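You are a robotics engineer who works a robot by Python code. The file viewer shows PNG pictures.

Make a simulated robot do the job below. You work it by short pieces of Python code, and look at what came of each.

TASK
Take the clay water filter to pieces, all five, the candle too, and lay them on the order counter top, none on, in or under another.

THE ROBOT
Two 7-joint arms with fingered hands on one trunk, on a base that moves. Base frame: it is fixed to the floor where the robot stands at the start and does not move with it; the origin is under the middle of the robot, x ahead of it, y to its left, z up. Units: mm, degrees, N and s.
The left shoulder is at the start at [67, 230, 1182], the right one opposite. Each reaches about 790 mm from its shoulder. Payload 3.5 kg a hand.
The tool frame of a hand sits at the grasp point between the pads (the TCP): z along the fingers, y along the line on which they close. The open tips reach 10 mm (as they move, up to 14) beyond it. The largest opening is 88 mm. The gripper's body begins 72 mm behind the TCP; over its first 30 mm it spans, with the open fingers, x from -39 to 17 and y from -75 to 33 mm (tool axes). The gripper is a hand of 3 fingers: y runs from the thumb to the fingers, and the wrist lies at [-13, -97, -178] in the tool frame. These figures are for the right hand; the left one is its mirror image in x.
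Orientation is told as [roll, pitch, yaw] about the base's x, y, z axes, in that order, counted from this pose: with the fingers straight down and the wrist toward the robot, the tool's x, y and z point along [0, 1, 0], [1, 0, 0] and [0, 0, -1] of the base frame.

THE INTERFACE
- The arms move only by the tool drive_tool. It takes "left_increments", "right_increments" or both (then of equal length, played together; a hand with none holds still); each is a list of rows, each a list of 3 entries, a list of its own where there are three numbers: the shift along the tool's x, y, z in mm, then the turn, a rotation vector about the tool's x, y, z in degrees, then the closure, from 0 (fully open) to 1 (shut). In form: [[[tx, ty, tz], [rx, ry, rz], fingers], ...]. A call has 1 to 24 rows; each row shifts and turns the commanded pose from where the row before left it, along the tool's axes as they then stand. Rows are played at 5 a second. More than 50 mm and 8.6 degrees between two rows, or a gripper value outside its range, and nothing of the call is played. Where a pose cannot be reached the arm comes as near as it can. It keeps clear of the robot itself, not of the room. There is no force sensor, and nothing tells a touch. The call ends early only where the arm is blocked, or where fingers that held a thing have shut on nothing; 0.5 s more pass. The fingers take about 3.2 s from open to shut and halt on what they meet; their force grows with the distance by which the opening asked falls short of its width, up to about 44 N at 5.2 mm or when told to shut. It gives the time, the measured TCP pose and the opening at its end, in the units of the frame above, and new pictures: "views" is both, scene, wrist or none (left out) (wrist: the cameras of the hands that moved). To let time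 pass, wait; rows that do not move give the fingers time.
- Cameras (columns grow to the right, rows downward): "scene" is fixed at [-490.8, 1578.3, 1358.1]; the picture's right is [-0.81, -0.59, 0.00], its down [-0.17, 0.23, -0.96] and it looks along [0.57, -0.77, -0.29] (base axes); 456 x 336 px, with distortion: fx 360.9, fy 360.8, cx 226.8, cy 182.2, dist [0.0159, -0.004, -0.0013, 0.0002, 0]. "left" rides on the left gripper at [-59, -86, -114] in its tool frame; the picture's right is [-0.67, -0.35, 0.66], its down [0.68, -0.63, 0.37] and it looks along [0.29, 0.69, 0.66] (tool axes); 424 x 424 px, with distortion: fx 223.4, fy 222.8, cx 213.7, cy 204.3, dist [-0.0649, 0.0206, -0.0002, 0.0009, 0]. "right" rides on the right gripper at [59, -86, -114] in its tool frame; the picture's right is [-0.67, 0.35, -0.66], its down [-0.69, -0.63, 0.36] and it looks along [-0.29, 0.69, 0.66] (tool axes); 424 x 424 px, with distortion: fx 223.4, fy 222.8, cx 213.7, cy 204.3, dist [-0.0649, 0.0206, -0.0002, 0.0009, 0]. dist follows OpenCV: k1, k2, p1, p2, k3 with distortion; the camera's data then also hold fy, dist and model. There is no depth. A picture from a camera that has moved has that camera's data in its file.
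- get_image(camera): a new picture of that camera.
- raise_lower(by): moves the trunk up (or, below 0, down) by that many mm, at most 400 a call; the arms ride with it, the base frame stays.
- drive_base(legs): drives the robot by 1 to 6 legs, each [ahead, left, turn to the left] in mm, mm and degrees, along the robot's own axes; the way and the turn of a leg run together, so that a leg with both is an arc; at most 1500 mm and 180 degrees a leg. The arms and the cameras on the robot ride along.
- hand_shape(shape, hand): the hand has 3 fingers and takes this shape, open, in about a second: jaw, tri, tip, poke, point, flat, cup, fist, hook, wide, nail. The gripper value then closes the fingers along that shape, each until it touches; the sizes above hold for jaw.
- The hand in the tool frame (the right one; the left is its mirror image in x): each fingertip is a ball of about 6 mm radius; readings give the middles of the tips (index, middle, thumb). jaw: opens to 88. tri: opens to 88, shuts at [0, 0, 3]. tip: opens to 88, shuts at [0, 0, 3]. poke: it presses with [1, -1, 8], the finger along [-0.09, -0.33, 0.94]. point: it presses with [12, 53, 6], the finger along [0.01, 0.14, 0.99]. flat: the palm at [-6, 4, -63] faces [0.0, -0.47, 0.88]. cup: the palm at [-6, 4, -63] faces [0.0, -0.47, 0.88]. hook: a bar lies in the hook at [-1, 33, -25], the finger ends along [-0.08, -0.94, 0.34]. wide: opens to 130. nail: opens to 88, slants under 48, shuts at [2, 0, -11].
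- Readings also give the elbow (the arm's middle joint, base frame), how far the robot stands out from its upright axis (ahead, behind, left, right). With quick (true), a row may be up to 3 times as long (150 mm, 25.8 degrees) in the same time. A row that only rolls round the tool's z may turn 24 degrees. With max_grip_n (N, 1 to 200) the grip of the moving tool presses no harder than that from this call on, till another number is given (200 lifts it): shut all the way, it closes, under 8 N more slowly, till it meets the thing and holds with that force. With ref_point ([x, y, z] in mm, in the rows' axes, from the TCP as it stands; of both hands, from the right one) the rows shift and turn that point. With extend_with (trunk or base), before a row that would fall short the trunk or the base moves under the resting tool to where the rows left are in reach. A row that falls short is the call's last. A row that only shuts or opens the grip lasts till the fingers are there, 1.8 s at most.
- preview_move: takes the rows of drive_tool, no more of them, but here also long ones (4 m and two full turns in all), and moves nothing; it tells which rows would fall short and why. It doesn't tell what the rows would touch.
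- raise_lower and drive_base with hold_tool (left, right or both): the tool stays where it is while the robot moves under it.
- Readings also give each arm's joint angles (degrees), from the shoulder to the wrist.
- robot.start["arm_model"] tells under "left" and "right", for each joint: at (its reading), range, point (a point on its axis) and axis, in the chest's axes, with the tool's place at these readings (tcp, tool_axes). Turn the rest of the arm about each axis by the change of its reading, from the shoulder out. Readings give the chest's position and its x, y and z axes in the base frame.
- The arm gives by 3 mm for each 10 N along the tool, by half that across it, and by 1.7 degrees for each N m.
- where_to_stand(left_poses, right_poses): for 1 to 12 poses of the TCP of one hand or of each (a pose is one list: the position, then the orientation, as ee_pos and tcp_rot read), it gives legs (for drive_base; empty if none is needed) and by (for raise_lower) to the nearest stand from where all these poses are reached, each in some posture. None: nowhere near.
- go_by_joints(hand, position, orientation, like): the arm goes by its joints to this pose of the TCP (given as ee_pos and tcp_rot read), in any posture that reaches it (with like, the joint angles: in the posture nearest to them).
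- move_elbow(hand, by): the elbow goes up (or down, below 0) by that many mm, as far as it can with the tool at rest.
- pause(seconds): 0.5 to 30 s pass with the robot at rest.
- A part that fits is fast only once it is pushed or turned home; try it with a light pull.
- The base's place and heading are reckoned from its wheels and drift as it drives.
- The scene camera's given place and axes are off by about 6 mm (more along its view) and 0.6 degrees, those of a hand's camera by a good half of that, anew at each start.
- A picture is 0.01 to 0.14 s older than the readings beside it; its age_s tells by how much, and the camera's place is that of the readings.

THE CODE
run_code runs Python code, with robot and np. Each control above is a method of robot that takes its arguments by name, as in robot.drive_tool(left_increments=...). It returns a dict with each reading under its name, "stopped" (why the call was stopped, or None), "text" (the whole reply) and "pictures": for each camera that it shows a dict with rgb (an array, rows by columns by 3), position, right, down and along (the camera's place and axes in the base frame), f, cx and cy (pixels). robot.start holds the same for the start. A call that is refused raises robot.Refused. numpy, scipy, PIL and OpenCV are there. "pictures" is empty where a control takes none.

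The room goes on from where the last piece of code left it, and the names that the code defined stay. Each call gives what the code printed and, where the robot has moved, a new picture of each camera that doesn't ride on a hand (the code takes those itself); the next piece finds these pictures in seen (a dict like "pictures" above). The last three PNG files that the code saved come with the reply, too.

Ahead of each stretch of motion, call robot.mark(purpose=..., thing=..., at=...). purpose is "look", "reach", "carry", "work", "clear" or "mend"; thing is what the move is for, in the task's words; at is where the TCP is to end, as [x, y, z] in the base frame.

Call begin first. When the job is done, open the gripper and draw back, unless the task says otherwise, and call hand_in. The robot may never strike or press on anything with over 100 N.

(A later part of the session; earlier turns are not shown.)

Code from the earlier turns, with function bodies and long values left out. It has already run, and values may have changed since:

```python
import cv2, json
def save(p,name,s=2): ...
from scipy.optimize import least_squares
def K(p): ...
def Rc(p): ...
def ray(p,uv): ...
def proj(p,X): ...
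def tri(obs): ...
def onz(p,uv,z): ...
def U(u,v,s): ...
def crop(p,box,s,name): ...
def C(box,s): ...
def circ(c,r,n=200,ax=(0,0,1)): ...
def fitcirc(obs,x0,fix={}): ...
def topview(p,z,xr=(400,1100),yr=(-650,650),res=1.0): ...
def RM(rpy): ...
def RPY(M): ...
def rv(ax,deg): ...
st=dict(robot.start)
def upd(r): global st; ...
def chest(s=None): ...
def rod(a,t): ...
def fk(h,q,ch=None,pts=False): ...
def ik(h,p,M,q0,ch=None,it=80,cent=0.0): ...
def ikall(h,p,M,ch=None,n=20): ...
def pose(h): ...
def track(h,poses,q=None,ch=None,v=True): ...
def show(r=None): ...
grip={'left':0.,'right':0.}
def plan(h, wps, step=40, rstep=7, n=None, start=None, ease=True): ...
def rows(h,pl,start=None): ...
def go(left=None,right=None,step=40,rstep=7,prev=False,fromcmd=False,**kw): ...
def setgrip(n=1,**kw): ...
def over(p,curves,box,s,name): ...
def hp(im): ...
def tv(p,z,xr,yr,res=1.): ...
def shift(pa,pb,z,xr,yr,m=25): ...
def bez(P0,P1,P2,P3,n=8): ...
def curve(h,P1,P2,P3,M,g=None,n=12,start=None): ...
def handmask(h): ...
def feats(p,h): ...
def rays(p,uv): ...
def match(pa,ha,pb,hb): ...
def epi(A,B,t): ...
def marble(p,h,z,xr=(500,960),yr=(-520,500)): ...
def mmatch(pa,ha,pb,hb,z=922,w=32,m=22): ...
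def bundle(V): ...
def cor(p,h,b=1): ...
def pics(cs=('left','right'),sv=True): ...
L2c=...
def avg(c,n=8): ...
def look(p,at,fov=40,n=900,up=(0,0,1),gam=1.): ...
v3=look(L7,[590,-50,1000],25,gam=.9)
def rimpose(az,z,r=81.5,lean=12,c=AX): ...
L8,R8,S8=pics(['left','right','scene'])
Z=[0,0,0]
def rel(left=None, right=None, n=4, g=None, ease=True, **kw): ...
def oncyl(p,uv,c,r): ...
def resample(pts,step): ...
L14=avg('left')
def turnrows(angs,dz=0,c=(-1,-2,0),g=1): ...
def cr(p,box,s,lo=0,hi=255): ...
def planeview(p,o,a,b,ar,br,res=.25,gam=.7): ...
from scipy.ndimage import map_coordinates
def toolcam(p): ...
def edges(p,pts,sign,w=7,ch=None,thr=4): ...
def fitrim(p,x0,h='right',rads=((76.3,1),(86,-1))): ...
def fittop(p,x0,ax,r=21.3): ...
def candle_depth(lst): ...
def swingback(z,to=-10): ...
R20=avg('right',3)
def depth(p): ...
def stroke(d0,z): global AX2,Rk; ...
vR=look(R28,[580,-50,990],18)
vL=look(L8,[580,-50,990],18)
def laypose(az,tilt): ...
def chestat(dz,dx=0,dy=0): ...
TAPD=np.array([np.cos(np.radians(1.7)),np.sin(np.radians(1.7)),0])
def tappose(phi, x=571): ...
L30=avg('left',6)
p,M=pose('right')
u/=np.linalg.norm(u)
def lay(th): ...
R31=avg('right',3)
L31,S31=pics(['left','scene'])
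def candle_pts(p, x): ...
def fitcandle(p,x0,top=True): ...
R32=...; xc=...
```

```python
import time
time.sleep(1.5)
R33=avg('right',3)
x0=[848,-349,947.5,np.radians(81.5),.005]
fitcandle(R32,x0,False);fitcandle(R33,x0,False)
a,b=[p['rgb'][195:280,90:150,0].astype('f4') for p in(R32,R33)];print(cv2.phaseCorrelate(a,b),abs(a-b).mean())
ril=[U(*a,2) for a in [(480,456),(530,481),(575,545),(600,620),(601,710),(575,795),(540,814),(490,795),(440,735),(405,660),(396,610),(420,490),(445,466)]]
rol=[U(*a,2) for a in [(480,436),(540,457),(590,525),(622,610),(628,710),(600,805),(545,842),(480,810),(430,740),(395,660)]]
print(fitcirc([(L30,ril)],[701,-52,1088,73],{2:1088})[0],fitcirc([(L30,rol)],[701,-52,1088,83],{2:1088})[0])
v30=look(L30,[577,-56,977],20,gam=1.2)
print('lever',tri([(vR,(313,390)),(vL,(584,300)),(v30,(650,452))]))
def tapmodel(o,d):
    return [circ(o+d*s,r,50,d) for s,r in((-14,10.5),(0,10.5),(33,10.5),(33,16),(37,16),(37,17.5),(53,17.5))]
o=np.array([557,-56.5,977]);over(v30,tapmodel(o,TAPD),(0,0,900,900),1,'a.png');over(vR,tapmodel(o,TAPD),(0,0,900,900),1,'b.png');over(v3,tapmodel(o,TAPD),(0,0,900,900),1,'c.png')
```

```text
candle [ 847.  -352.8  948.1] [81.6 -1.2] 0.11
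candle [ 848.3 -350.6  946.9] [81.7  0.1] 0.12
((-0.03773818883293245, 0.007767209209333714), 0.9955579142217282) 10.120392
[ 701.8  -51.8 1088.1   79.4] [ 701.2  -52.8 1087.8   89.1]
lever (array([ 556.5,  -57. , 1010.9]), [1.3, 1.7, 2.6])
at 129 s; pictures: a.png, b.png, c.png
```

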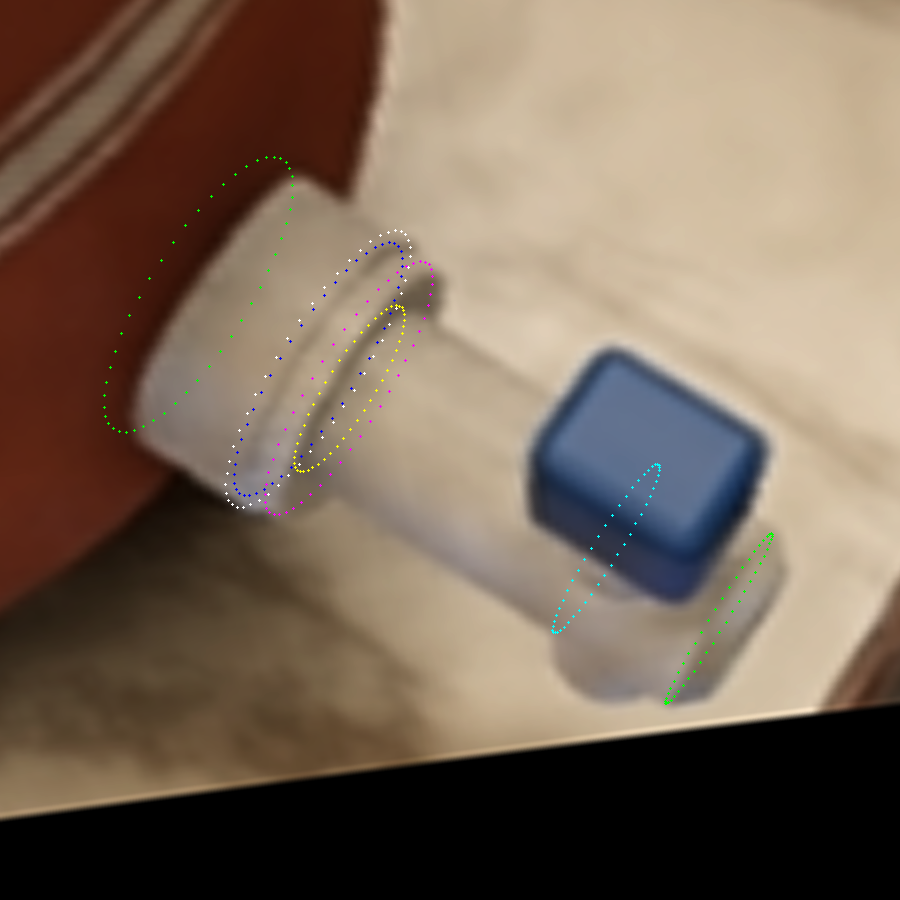

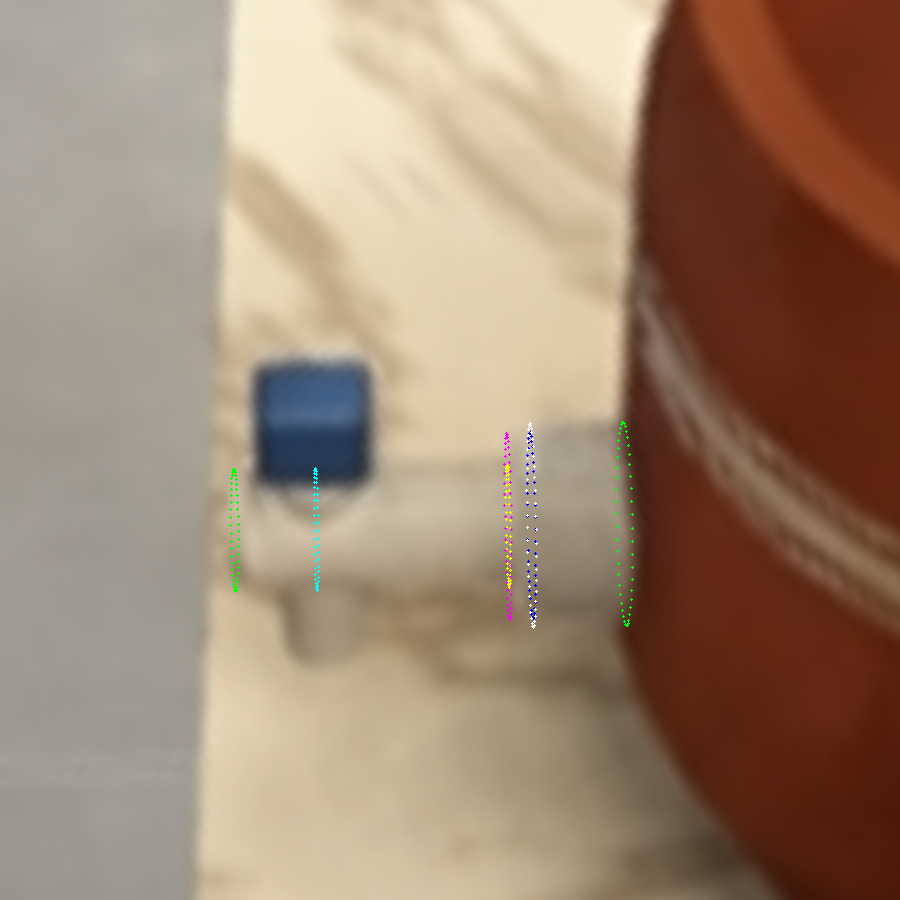

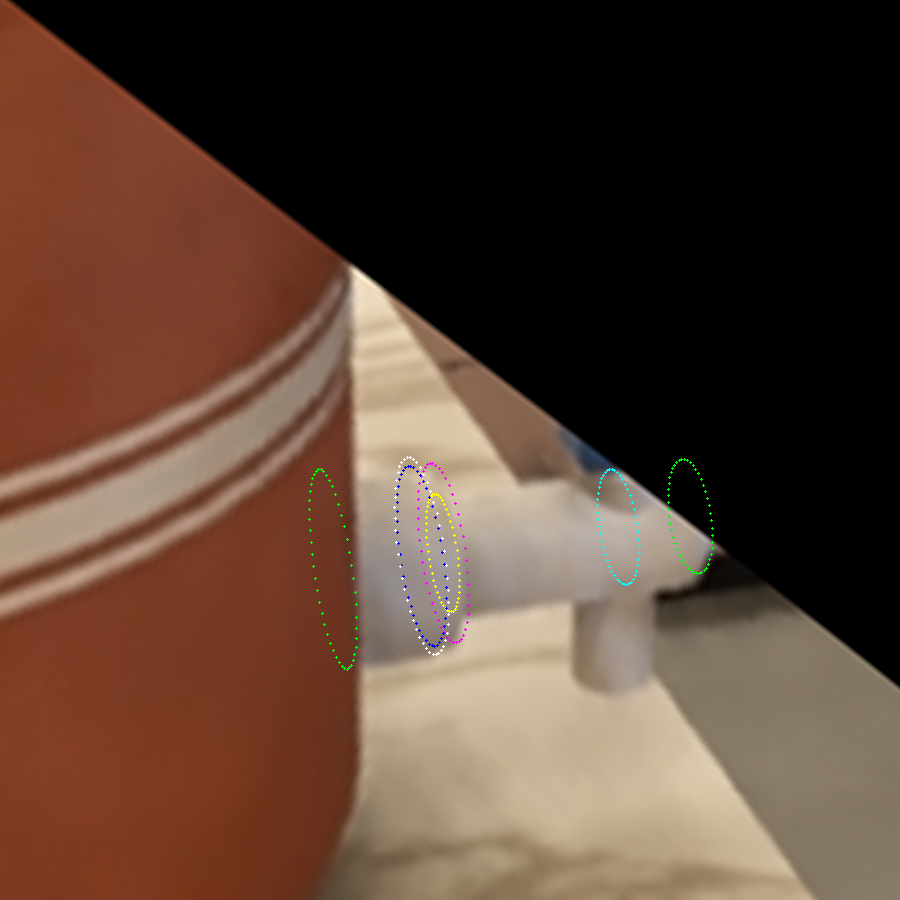

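```python
AX3=np.array([701.5,-52.2])
pR,MR=rimpose(-125,1068,86,12,AX3)
p,M=pose('right')
w0=(p+np.r_[-u[:2]*8,55],M,.18)
wr=[w0]+curve('right',[840,-415,1150],[815,-330,1185],pR+[125,-10,85],MR,.5,start=w0[:2])
for w in wr:
    c=w[0]+w[1]@[59,-86,-114];wz=w[0]+w[1]@[-13,-97,-178]
    print(w[0].round(),'cam',c.round(),round(np.hypot(c[0]-663,c[1]+306)),'wrist',wz.round(),round(np.hypot(wz[0]-663,wz[1]+306)))
go(right=wr,prev=True,step=35)
def tappose(phi,s=14,o=None,d=None):
    o=TAPO if o is None else o;d=TAPD if d is None else d
    y=rv(d,phi+1e-9)@np.array([0,0,1.]);y-=d*(y@d);y/=np.linalg.norm(y);return o+d*s,np.array([np.cross(y,d),y,d]).T
TAPO=np.array([557,-56.3,976.])
go(left=[tappose(90,-50),tappose(90),tappose(0)],prev=True)
PL=lambda a:np.r_[a[0],RPY(a[1])].round(1).tolist()
print(robot.where_to_stand(left_poses=[PL(tappose(90,-50))]+[PL(tappose(f)) for f in(170,90,40,-10)],right_poses=[PL((pR,MR))])['text'])
```

```text
[ 838. -418. 1002.] cam [ 743. -480. 1106.] 191 wrist [ 720. -567. 1071.] 267
[ 838. -415. 1036.] cam [ 742. -476. 1141.] 187 wrist [ 727. -567. 1113.] 269
[ 837. -409. 1067.] cam [ 739. -469. 1171.] 180 wrist [ 732. -563. 1149.] 266
[ 835. -400. 1092.] cam [ 736. -458. 1196.] 169 wrist [ 736. -554. 1181.] 258
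[ 832. -386. 1114.] cam [ 732. -444. 1217.] 154 wrist [ 738. -540. 1208.] 246
[ 828. -369. 1131.] cam [ 727. -426. 1234.] 136 wrist [ 738. -522. 1231.] 229
[ 823. -348. 1145.] cam [ 721. -404. 1247.] 114 wrist [ 737. -499. 1250.] 207
[ 817. -323. 1155.] cam [ 714. -378. 1256.] 88 wrist [ 736. -472. 1267.] 181
[ 810. -294. 1161.] cam [ 706. -348. 1261.] 60 wrist [ 734. -439. 1280.] 151
[ 803. -260. 1164.] cam [ 697. -314. 1263.] 35 wrist [ 730. -401. 1291.] 117
[ 795. -222. 1163.] cam [ 688. -276. 1261.] 39 wrist [ 726. -357. 1299.] 81
[ 786. -180. 1160.] cam [ 678. -234. 1255.] 74 wrist [ 720. -306. 1304.] 57
[ 777. -133. 1153.] cam [ 667. -187. 1247.] 119 wrist [ 712. -248. 1307.] 76
15 rows every row is in reach
right fingertips at the last pose, as now bent (base frame): [[798.0, -96.0, 1158.0], [810.0, -105.0, 1157.0], [755.0, -166.0, 1142.0]]
26 rows left hand would fall short: row 3, 4, 5, 6, 7, 8, 9, 10, 11, 12, 13 (row 3: joint 4 at its end (1 is at the shoulder); short by 36.0 mm and 12.0 degrees; another posture of the arm reaches the last pose; with extend_with the robot looks for a place from which the rows are in reach)
left fingertips at the last pose, as now bent (base frame): [[575.0, -61.0, 1005.0], [575.0, -47.0, 1006.0], [575.0, -56.0, 946.0]]
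legs: [[0.0, 75.0, 0.0]]
by: 0.0
at 129 s; pictures: scene
```

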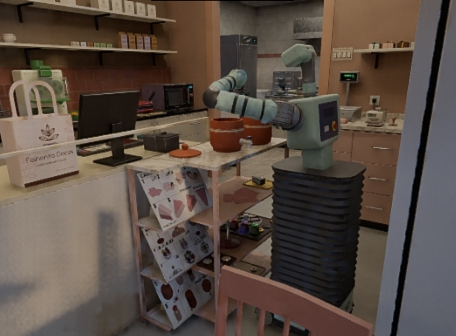

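```python
for dx,dy in((-120,0),(-130,50),(-170,50)):
    ch=(chest()[0]+[dx,dy,0],chest()[1]);print(dx,dy)
    track('left',[tappose(90,-50),tappose(90),tappose(40),tappose(0),tappose(-20),tappose(-20,-25),tappose(70,-25),tappose(160,-25),tappose(180),tappose(200)],ch=ch)
    track('right',[(pR+[0,0,80],MR),(pR,MR)],ch=ch)
```

```text
-120 0
left [507. -58. 976.] [ 90.   0. -88.] q [ 52.  46. -77. 134. -19. -72.  19.] err 0.0 marg 10 elb [ 336.  321. 1003.]
left [571. -56. 976.] [ 90.   0. -88.] q [ 48.  44. -65. 123. -19. -55.  10.] err 0.0 marg 21 elb [329. 316. 990.]
left [571. -56. 976.] [ 90. -50. -88.] q [ 25.  24. -49. 109. -82. -45.  76.] err 0.0 marg 35 elb [237. 252. 886.]
code61:4: UserWarning: Gimbal lock detected. Setting third angle to zero since it is not possible to uniquely determine all angles.
  track('left',[tappose(90,-50),tappose(90),tappose(40),tappose(0),tappose(-20),tappose(-20,-25),tappose(70,-25),tappose(160,-25),tappose(180),tappose(200)],ch=ch)
left [571. -56. 976.] [  2. -90.   0.] q [ 26.  13. -52.  97. -85. -75. 124.] err 0.0 marg 36 elb [239. 194. 874.]
left [571. -56. 976.] [-90. -70.  92.] q [ 26.   6. -50.  92. -81. -87. 142.] err 0.0 marg 29 elb [235. 157. 870.]
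left [532. -57. 976.] [-90. -70.  92.] q [ 22.   7. -54.  98. -81. -89. 140.] err 0.0 marg 30 elb [213. 165. 862.]
left [532. -57. 976.] [ 90. -20. -88.] q [ 37.  40. -64. 125. -43. -55.  34.] err 0.0 marg 19 elb [288. 313. 948.]
left [532. -57. 976.] [ 90.  70. -88.] q [  67.   33.  -71.  129.   52. -119.  -31.] err 0.0 marg 15 elb [ 400.  241. 1039.]
left [571. -56. 976.] [178.  90.   0.] q [  81.   31.  -79.  118.   66. -123.  -36.] err 0.0 marg 26 elb [ 428.  210. 1097.]
left [571. -56. 976.] [-90.  70.  92.] q [  99.   25.  -97.  111.   84. -126.  -32.] err 0.0 marg 33 elb [ 442.  153. 1177.]
right [ 652. -123. 1148.] [  0. -12.  55.] q [ 83.  39. -32.  84. 104. -90.  26.] err 0.0 marg 60 elb [ 425. -415. 1144.]
right [ 652. -123. 1068.] [  0. -12.  55.] q [ 74.  41. -37.  89.  97. -79.  22.] err 0.0 marg 55 elb [ 412. -433. 1103.]
-130 50
left [507. -58. 976.] [ 90.   0. -88.] q [ 60.  36. -82. 127. -14. -79.  23.] err 0.0 marg 17 elb [ 363.  318. 1009.]
left [571. -56. 976.] [ 90.   0. -88.] q [ 55.  35. -70. 117. -16. -60.  13.] err 0.0 marg 27 elb [350. 320. 992.]
left [571. -56. 976.] [ 90. -50. -88.] q [ 33.  19. -55. 102. -76. -52.  75.] err 0.0 marg 42 elb [263. 267. 894.]
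left [571. -56. 976.] [  2. -90.   0.] q [ 32.   6. -55.  87. -82. -79. 124.] err 0.0 marg 29 elb [253. 202. 882.]
left [571. -56. 976.] [-90. -70.  92.] q [ 32.  -1. -52.  81. -79. -91. 145.] err 0.0 marg 22 elb [247. 164. 882.]
left [532. -57. 976.] [-90. -70.  92.] q [ 28.   0. -56.  87. -79. -94. 142.] err 0.0 marg 23 elb [225. 173. 872.]
left [532. -57. 976.] [ 90. -20. -88.] q [ 43.  31. -67. 118. -40. -59.  33.] err 0.0 marg 26 elb [305. 316. 940.]
left [532. -57. 976.] [ 90.  70. -88.] q [  69.   23.  -70.  119.   51. -120.  -32.] err 0.0 marg 25 elb [ 398.  240. 1032.]
left [571. -56. 976.] [178.  90.   0.] q [  84.   22.  -79.  107.   66. -122.  -37.] err 0.0 marg 37 elb [ 423.  211. 1098.]
left [571. -56. 976.] [-90.  70.  92.] q [ 100.   17.  -95.  100.   85. -124.  -36.] err 0.0 marg 40 elb [ 429.  158. 1170.]
right [ 652. -123. 1148.] [  0. -12.  55.] q [ 79.  43. -27.  83. 108. -93.  21.] err 0.0 marg 56 elb [ 406. -388. 1137.]
right [ 652. -123. 1068.] [  0. -12.  55.] q [ 71.  44. -32.  88. 102. -82.  16.] err 0.0 marg 56 elb [ 390. -405. 1096.]
-170 50
left [507. -58. 976.] [ 90.   0. -88.] q [ 58.  37. -76. 121. -15. -68.  19.] err 0.0 marg 23 elb [ 320.  320. 1006.]
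left [571. -56. 976.] [ 90.   0. -88.] q [ 56.  34. -67. 109. -17. -52.  11.] err 0.0 marg 35 elb [317. 313. 996.]
left [571. -56. 976.] [ 90. -50. -88.] q [ 36.  17. -51.  94. -80. -47.  80.] err 0.0 marg 40 elb [238. 254. 900.]
left [571. -56. 976.] [  2. -90.   0.] q [ 37.   5. -52.  79. -82. -78. 129.] err 0.0 marg 28 elb [237. 192. 896.]
left [571. -56. 976.] [-90. -70.  92.] q [ 38.  -2. -49.  73. -77. -90. 149.] err 0.0 marg 21 elb [232. 155. 898.]
left [532. -57. 976.] [-90. -70.  92.] q [ 33.  -1. -53.  81. -77. -92. 145.] err 0.0 marg 22 elb [211. 165. 884.]
left [532. -57. 976.] [ 90. -20. -88.] q [ 48.  32. -67. 112. -40. -56.  38.] err 0.0 marg 32 elb [286. 313. 958.]
left [532. -57. 976.] [ 90.  70. -88.] q [  79.   28.  -77.  113.   52. -106.  -32.] err 0.0 marg 31 elb [ 378.  245. 1085.]
left [571. -56. 976.] [178.  90.   0.] q [  87.   23.  -81.  100.   62. -110.  -45.] err 0.0 marg 44 elb [ 387.  210. 1114.]
left [571. -56. 976.] [-90.  70.  92.] q [  94.   17.  -89.   93.   76. -121.  -48.] err 0.0 marg 40 elb [ 389.  170. 1142.]
right [ 652. -123. 1148.] [  0. -12.  55.] q [ 83.  37. -25.  69. 106. -95.  13.] err 0.0 marg 58 elb [ 378. -356. 1144.]
right [ 652. -123. 1068.] [  0. -12.  55.] q [ 73.  37. -27.  74. 100. -86.   8.] err 0.0 marg 60 elb [ 366. -370. 1095.]
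at 129 s; pictures: none, as the robot has not moved
```

```python
import warnings;warnings.filterwarnings('ignore')
wr=[w0]+curve('right',[840,-415,1150],[825,-330,1185],pR+[148,-24,80],MR,.55,start=w0[:2])
robot.mark(purpose='clear',thing='candle',at=(pR+[148,-24,80]).round().tolist())
r=go(right=wr,step=35);show()
R34,=pics(['right'],False);save(R34,'a.png')
if not r['stopped']:
    robot.mark(purpose='reach',thing='tap and rim of the lower pot',at=[571,-56,976])
    r=upd(robot.drive_base(legs=[[-150,20,0]]));show()
L35,R35=pics()
```

```text
t 132.7 stop None base [191.3, -79.2, 0.2] chest [200.6, -81.3, 1154.7] [-231.0, 224.0]
  left [619.5, -62.3, 1145.6] [19.9, -0.9, -88.2] gap 46.4 q [98.4, 57.6, -55.1, 116.6, 116.6, -75.9, 12.5] elb [509.7, 306.4, 1239.0]
  right [799.9, -148.4, 1146.0] [-0.1, -12.0, 54.8] gap 39.7 q [83.2, 40.4, -31.5, 77.7, 106.3, -89.8, 19.2] elb [542.7, -417.1, 1150.8]
t 134.7 stop None base [36.8, -59.1, 0.2] chest [52.7, -59.0, 1155.0] [-232.0, 223.0]
  left [472.3, -39.6, 1145.4] [20.1, -0.9, -88.1] gap 46.4 q [98.4, 57.5, -55.2, 116.5, 116.6, -75.9, 12.4] elb [362.6, 329.0, 1237.1]
  right [654.1, -124.1, 1146.5] [0.1, -11.9, 54.9] gap 39.7 q [83.4, 40.2, -31.6, 77.2, 106.7, -90.0, 19.2] elb [398.6, -396.3, 1148.4]
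at 135 s; pictures: scene, a.png, left.png, right.png
```

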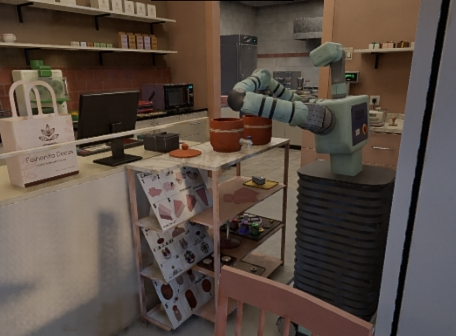

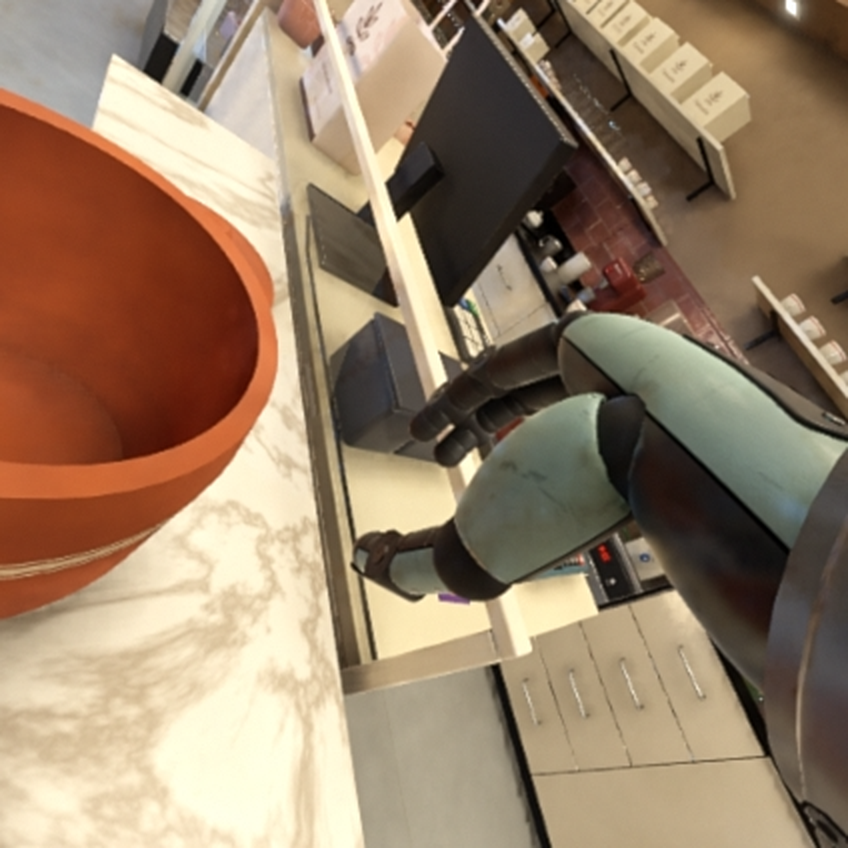

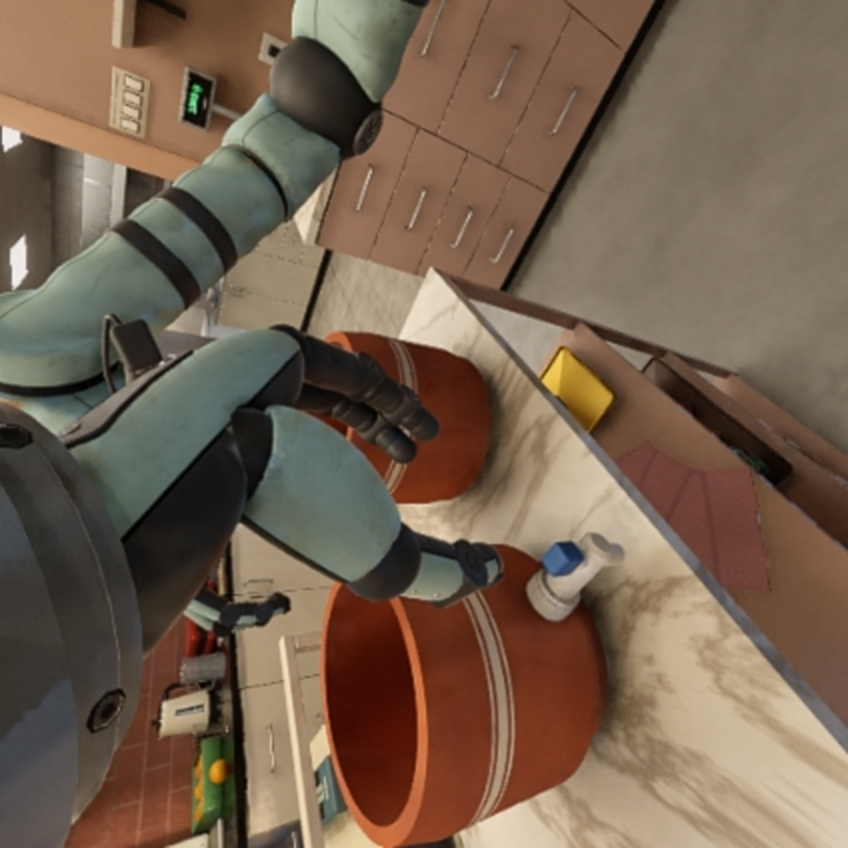

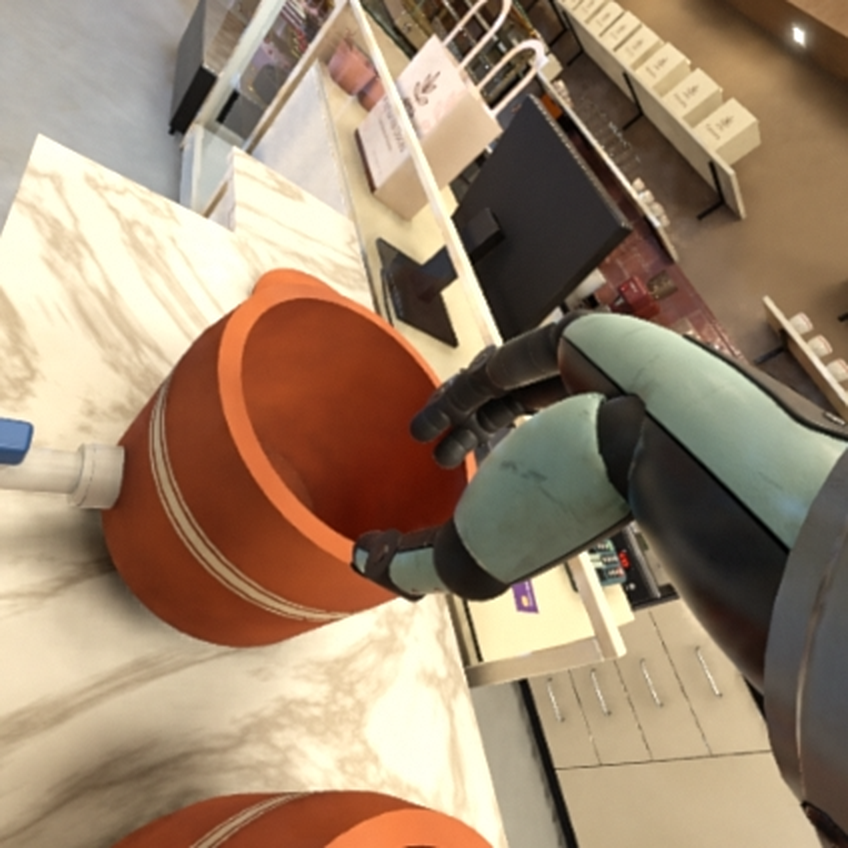

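```python
L35=avg('left',5);R35=avg('right',5)
for nm,p,h in(('L30',L30,'left'),('R34',R34,'right'),('L35',L35,'left'),('R35',R35,'right')):
    x,e=fitrim(p,[701.5,-52,1088,0,0],h,((79.4,1),(89.1,-1)));print(nm,x[:3].round(1),np.degrees(x[3:]).round(1),e.round(2))
vA=look(L35,[577,-56,977],22,gam=1.1);vB=look(R35,[577,-56,977],22,gam=1.5)
over(vA,tapmodel(TAPO,TAPD),(0,0,900,900),1,'a.png');over(vB,tapmodel(TAPO,TAPD),(0,0,900,900),1,'b.png')
over(R35,[circ([701.5,-52.2,1088],r) for r in(79.4,89.1)],(40,120,260,340),4,'c.png')
```

```text
L30 [ 701.4  -52.3 1088.8] [0.2 0.3] 0.38
R34 [ 701.1  -51.6 1092.7] [-0.5  0.8] 0.2
L35 [ 705.8  -52.5 1087.1] [0.1 0.2] 0.2
R35 [ 704.1  -52.1 1091.7] [-0.   0.7] 0.2
at 135 s; pictures: a.png, b.png, c.png
```

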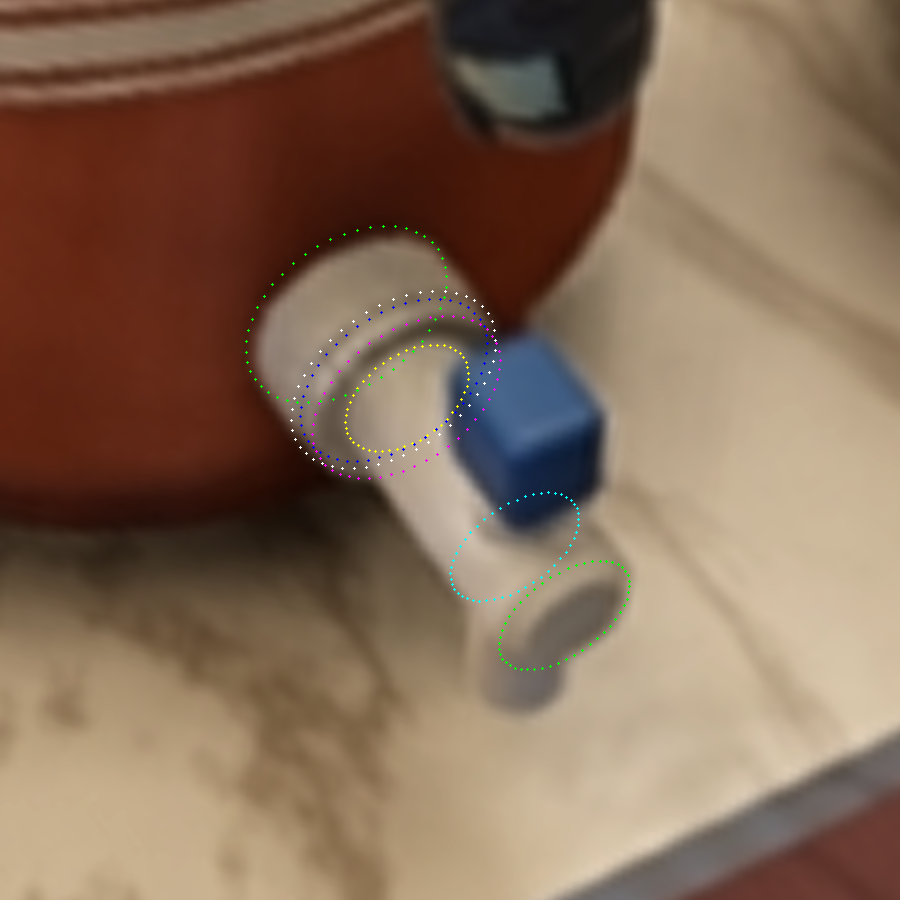

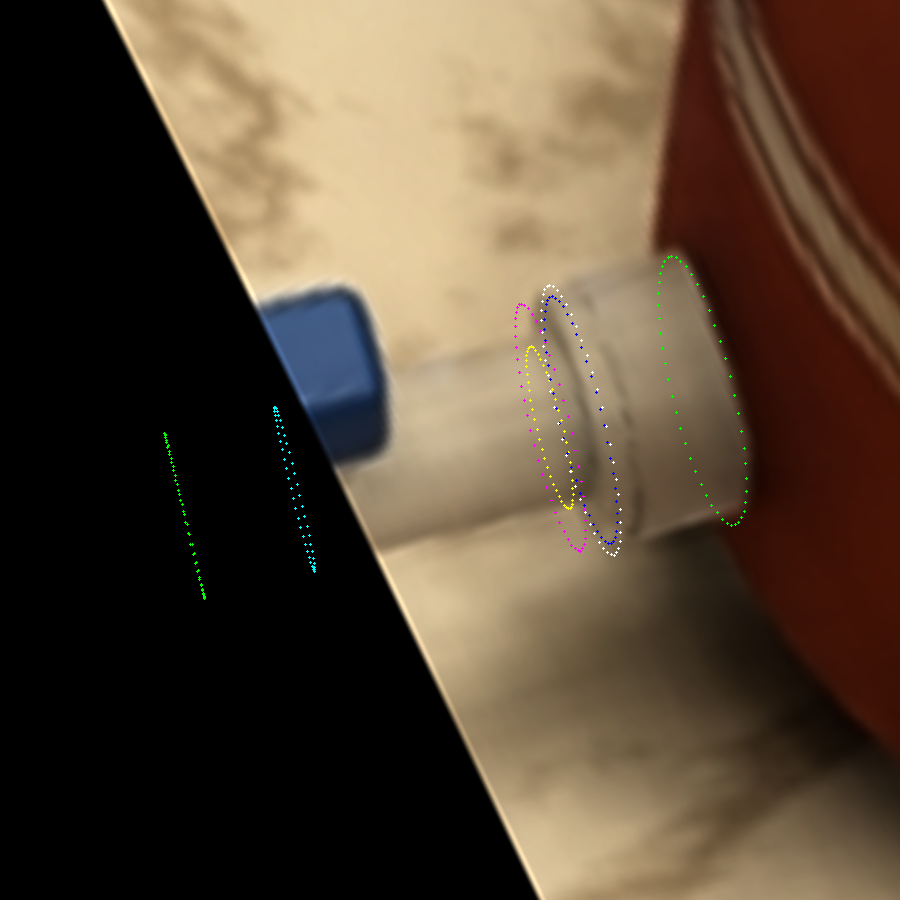

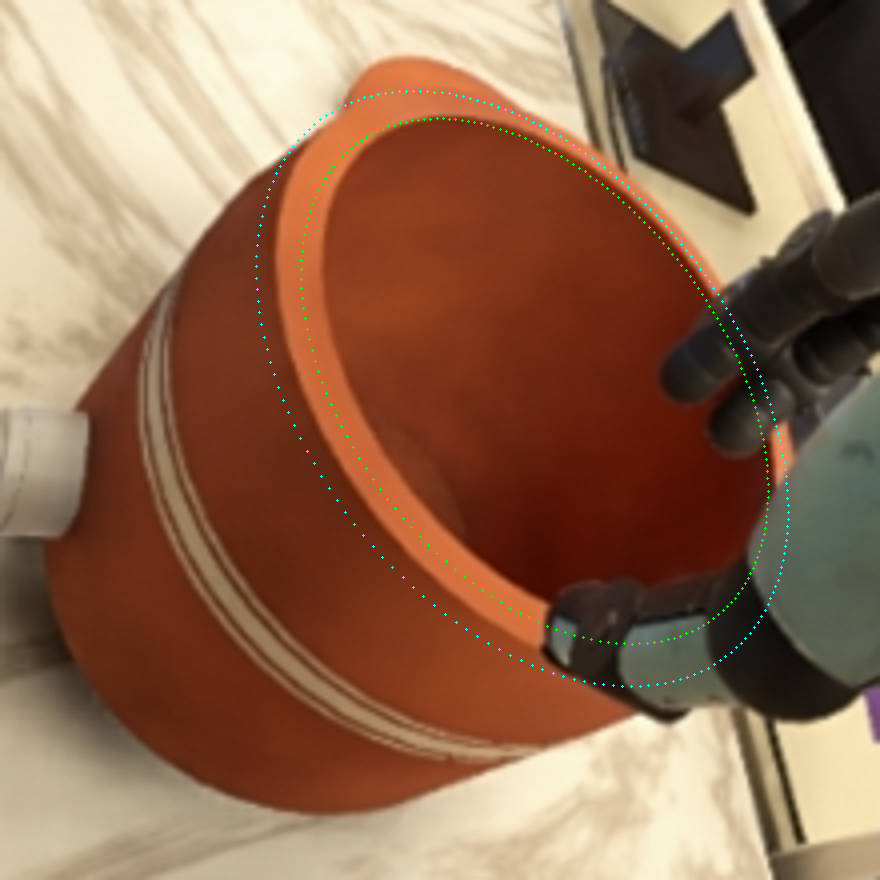

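```python
AX3=np.array([704.5,-52.1]);TAPO=np.array([560,-56.3,975.5])
pR,MR=rimpose(-125,1070,86,12,AX3)
pT,MT=tappose(90,-40);pT=pT-MT[:,0]
wl=curve('left',[468,-50,1060],[470,-58,975],pT,MT,.42)
wr=[(pR+[-1,-1,40],MR,.56),(pR,MR,.6)]
r=go(left=wl+[tappose(90),tappose(30),tappose(-20)],right=wr,prev=True)
robot.mark(purpose='reach',thing='tap and rim of the lower pot',at=[574,-56,975])
r=go(left=wl,right=wr,step=30);show()
L36=avg('left',4);R36=avg('right',4);save(L36,'left.png');save(R36,'right.png')
vA=look(L36,[565,-56,977],40,gam=.9);over(vA,tapmodel(TAPO,TAPD),(0,0,900,900),1,'a.png')
```

```text
29 rows every row is in reach
left fingertips at the last pose, as now bent (base frame): [[577.0, -52.0, 1004.0], [576.0, -38.0, 1000.0], [576.0, -67.0, 947.0]]
right fingertips at the last pose, as now bent (base frame): [[665.0, -98.0, 1072.0], [677.0, -107.0, 1072.0], [640.0, -143.0, 1062.0]]
t 137.8 stop None base [37.0, -59.1, 0.2] chest [54.5, -59.5, 1154.8] [-232.0, 223.0]
  left [520.6, -58.6, 975.2] [89.9, 0.0, -88.1] gap 48.9 q [63.2, 42.9, -83.1, 125.9, -15.3, -73.6, 27.7] elb [349.0, 312.9, 1039.6]
  right [655.8, -123.2, 1069.6] [0.1, -11.9, 54.9] gap 35.4 q [73.9, 38.9, -32.2, 81.7, 99.3, -82.8, 15.3] elb [387.3, -403.3, 1100.0]
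at 138 s; pictures: scene, left.png, right.png, a.png
```

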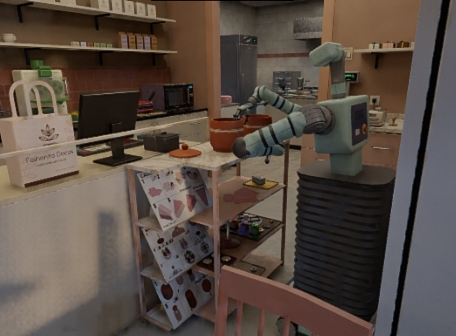

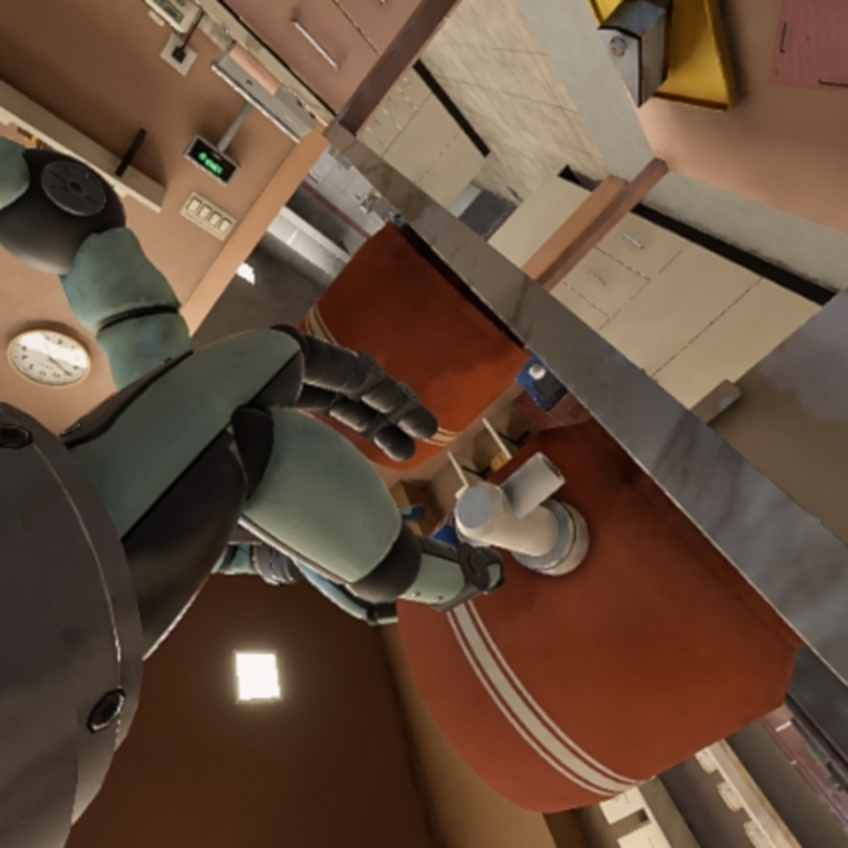

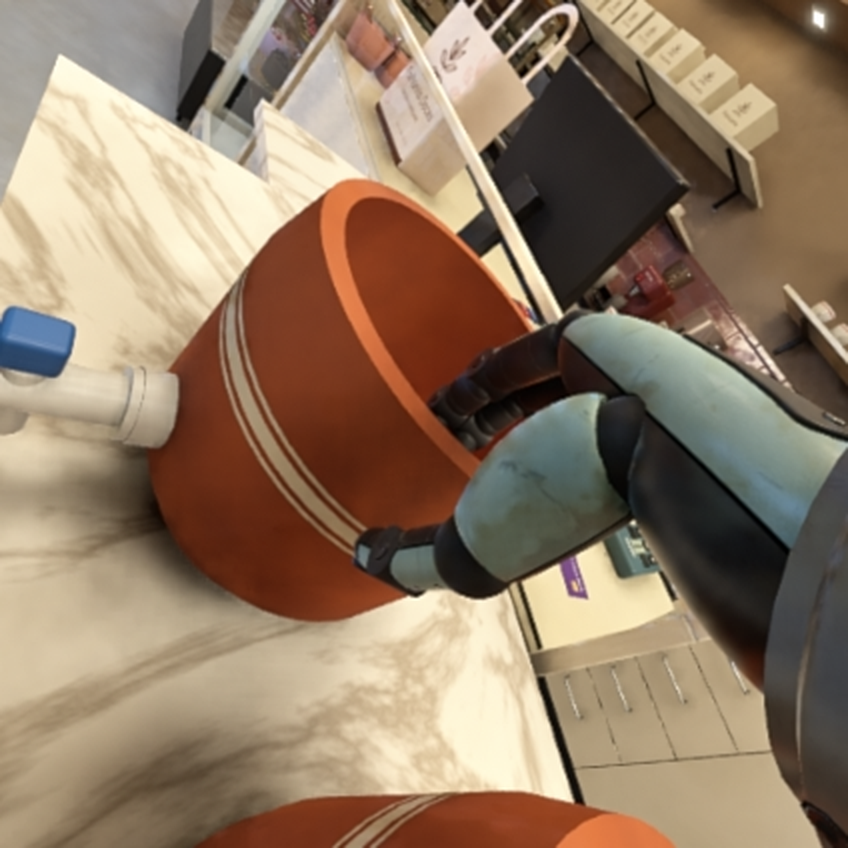

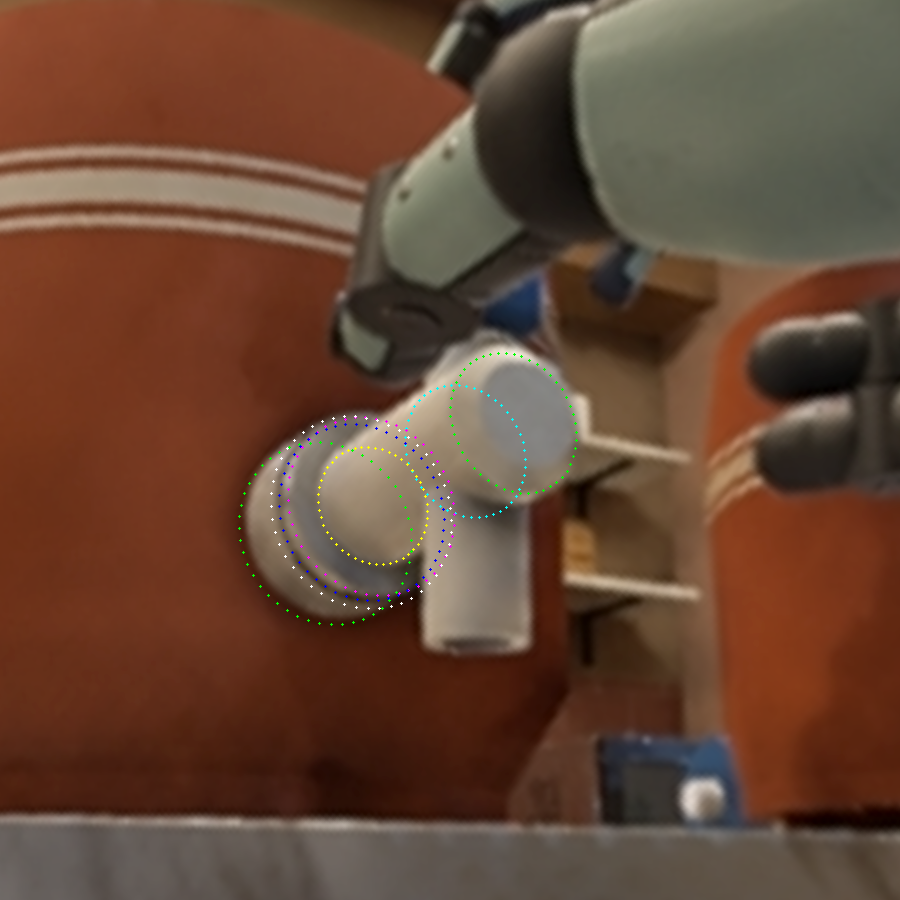

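```python
TAPO=np.array([560,-56.6,975.5])
pT,MT=tappose(90,14);pT=pT-MT[:,0]
r=go(left=[(pT,MT,.5)],step=20);show()
L37=avg('left',3);R37=avg('right',3)
vA=look(L37,[565,-56,977],50,gam=.8);vB=look(R37,[570,-56,977],35,gam=1.1)
tips=lambda h:pose(h)[0]+np.array(st[h+'_fingertips'])@pose(h)[1].T
over(vA,tapmodel(TAPO,TAPD)+[tips('left')],(0,0,900,900),1,'a.png');over(vB,tapmodel(TAPO,TAPD)+[tips('left')],(0,0,900,900),1,'b.png');print(tips('left').round(1))
```

```text
t 139.1 stop None base [37.0, -59.1, 0.2] chest [54.7, -59.5, 1154.3] [-232.0, 223.0]
  left [573.5, -58.0, 971.7] [90.0, 0.0, -88.6] gap 43.0 q [67.4, 43.6, -82.6, 116.4, -17.8, -63.3, 31.0] elb [358.5, 314.0, 1054.3]
  right [655.7, -123.2, 1069.7] [0.1, -11.9, 54.9] gap 35.4 q [73.9, 38.9, -32.2, 81.8, 99.4, -82.9, 15.4] elb [385.8, -403.4, 1101.1]
[[577.3 -85.9 967.4]
 [576.2 -85.2 980.8]
 [574.5 -30.1 971.4]]
at 139 s; pictures: scene, a.png, b.png
```

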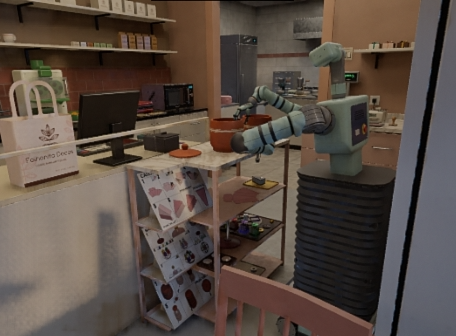

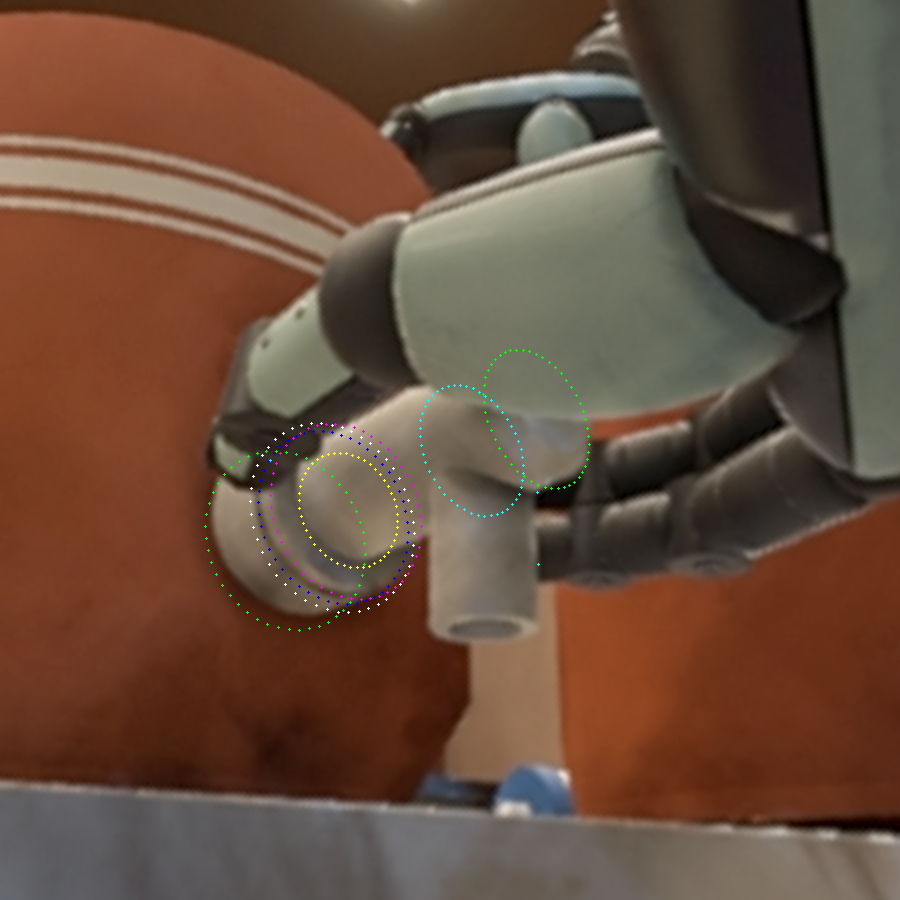

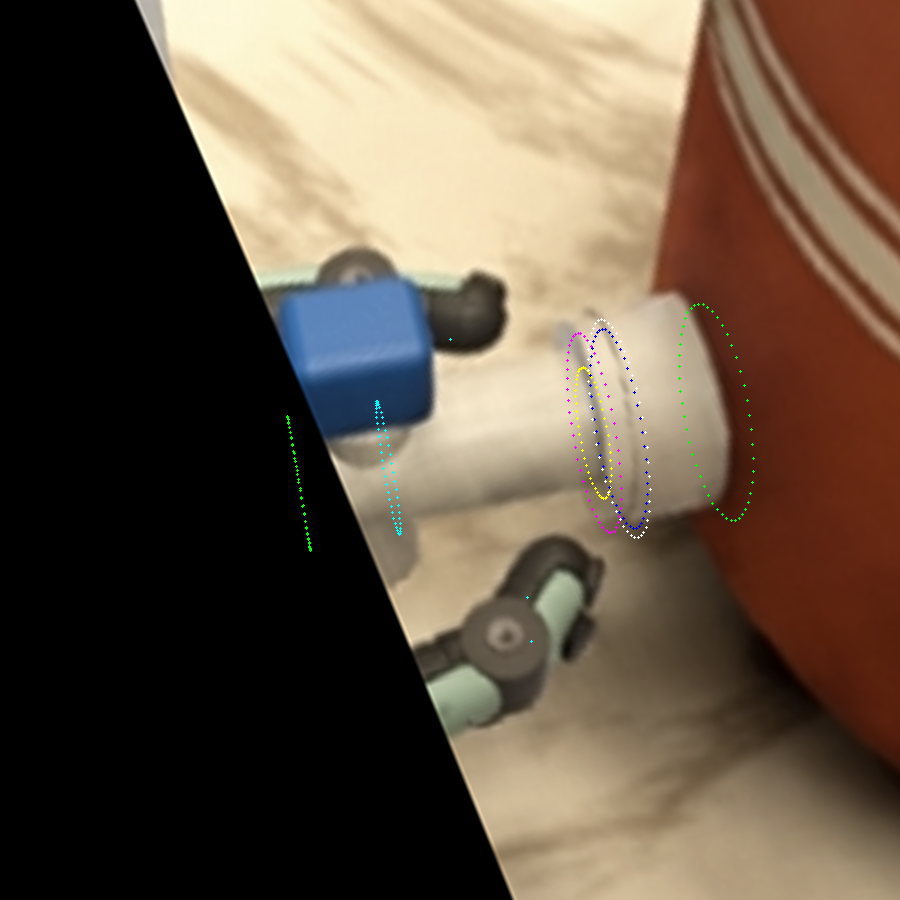

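```python
pt=toolcam(L36);v=look(pt,[0,0,0],40,up=(1,0,0),gam=.6)
def ball(p,c,r=6):return circ(c,r,40,np.array(c)-p['position'])
over(v,[ball(v,c) for c in([-5,30.5,3.5],[8.7,30.5,3.5],[0,-31,3])],(0,0,900,900),1,'a.png')
pt=toolcam(L37);v=look(pt,[0,0,0],40,up=(1,0,0),gam=.6)
ez3=np.array([0,0,1.])
over(v,[ball(v,c) for c in([-5,27.5,3.5],[8.7,27.5,3.5],[0,-28,3])]+[np.vstack(tapmodel(np.array([4.5,-1.5,-15.5]),ez3)[:5])],(0,0,900,900),1,'b.png')
```

```text
at 139 s; pictures: a.png, b.png
```

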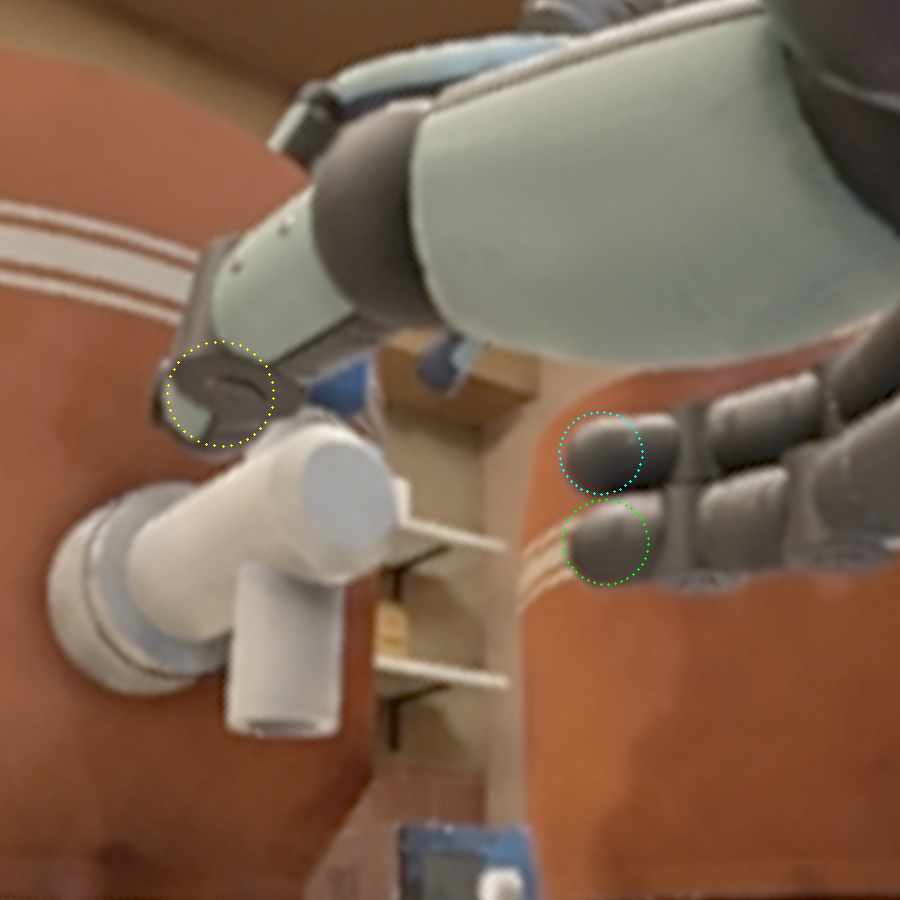

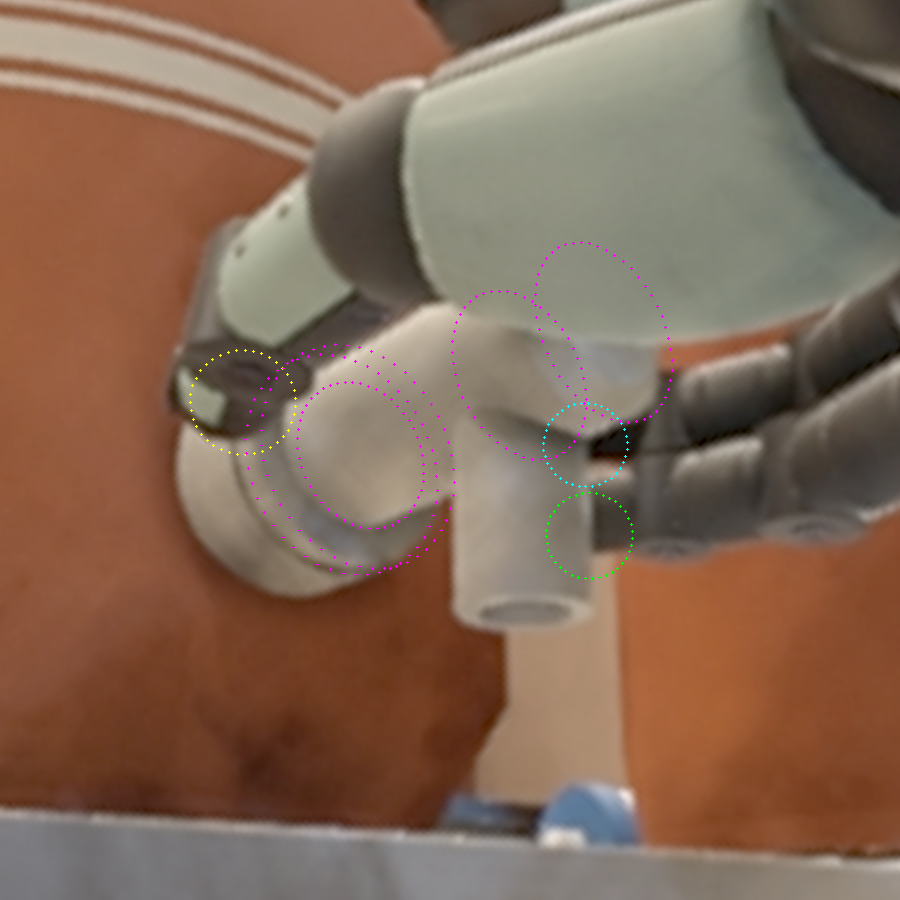

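```python
r=robot.get_image(camera='left');print([k for k in r])
TL=toolcam(L36);TR=toolcam(R20)
for p in(L2c,):pass
for p in(L8,L14,L30,L36,L37):print(toolcam(p)['position'].round(1))
def tc(p,h='left'):
    T=TL if h=='left' else TR;q=dict(p);q.update({k:T[k] for k in('position','right','down','along')});return q
def toolof(p,h='left'):
    T=TL if h=='left' else TR;M=Rc(p)@Rc(T).T;return p['position']-M@T['position'],M
print(toolof(L37)[0].round(1),RPY(toolof(L37)[1]).round(1))
v=look(tc(L37),[0,0,0],40,up=(1,0,0),gam=.6)
over(v,[ball(v,c) for c in([-5,27.5,3.5],[8.7,27.5,3.5],[0,-28,3])]+[np.vstack(tapmodel(np.array([1.5,-1,-15.5]),ez3)[:5])],(0,0,900,900),1,'b.png')
t,M=toolof(L37);over(vB,[ball(vB,t+M@c) for c in([-5,27.5,3.5],[8.7,27.5,3.5],[0,-28,3])]+[t+np.vstack(tapmodel(np.array([1.5,-1,-15.5]),ez3)[:5])@M.T],(0,0,900,900),1,'a.png')
```

```text
['stopped', 'text', 'taken', 'pictures']
[ -58.8  -88.  -114.4]
[ -59.5  -87.7 -116.8]
[ -61.1  -90.1 -117. ]
[ -61.6  -88.7 -114.7]
[ -57.6  -90.1 -114. ]
[574.3 -56.5 975.5] [ 89.9  -0.  -88.6]
at 139 s; pictures: b.png, a.png
```

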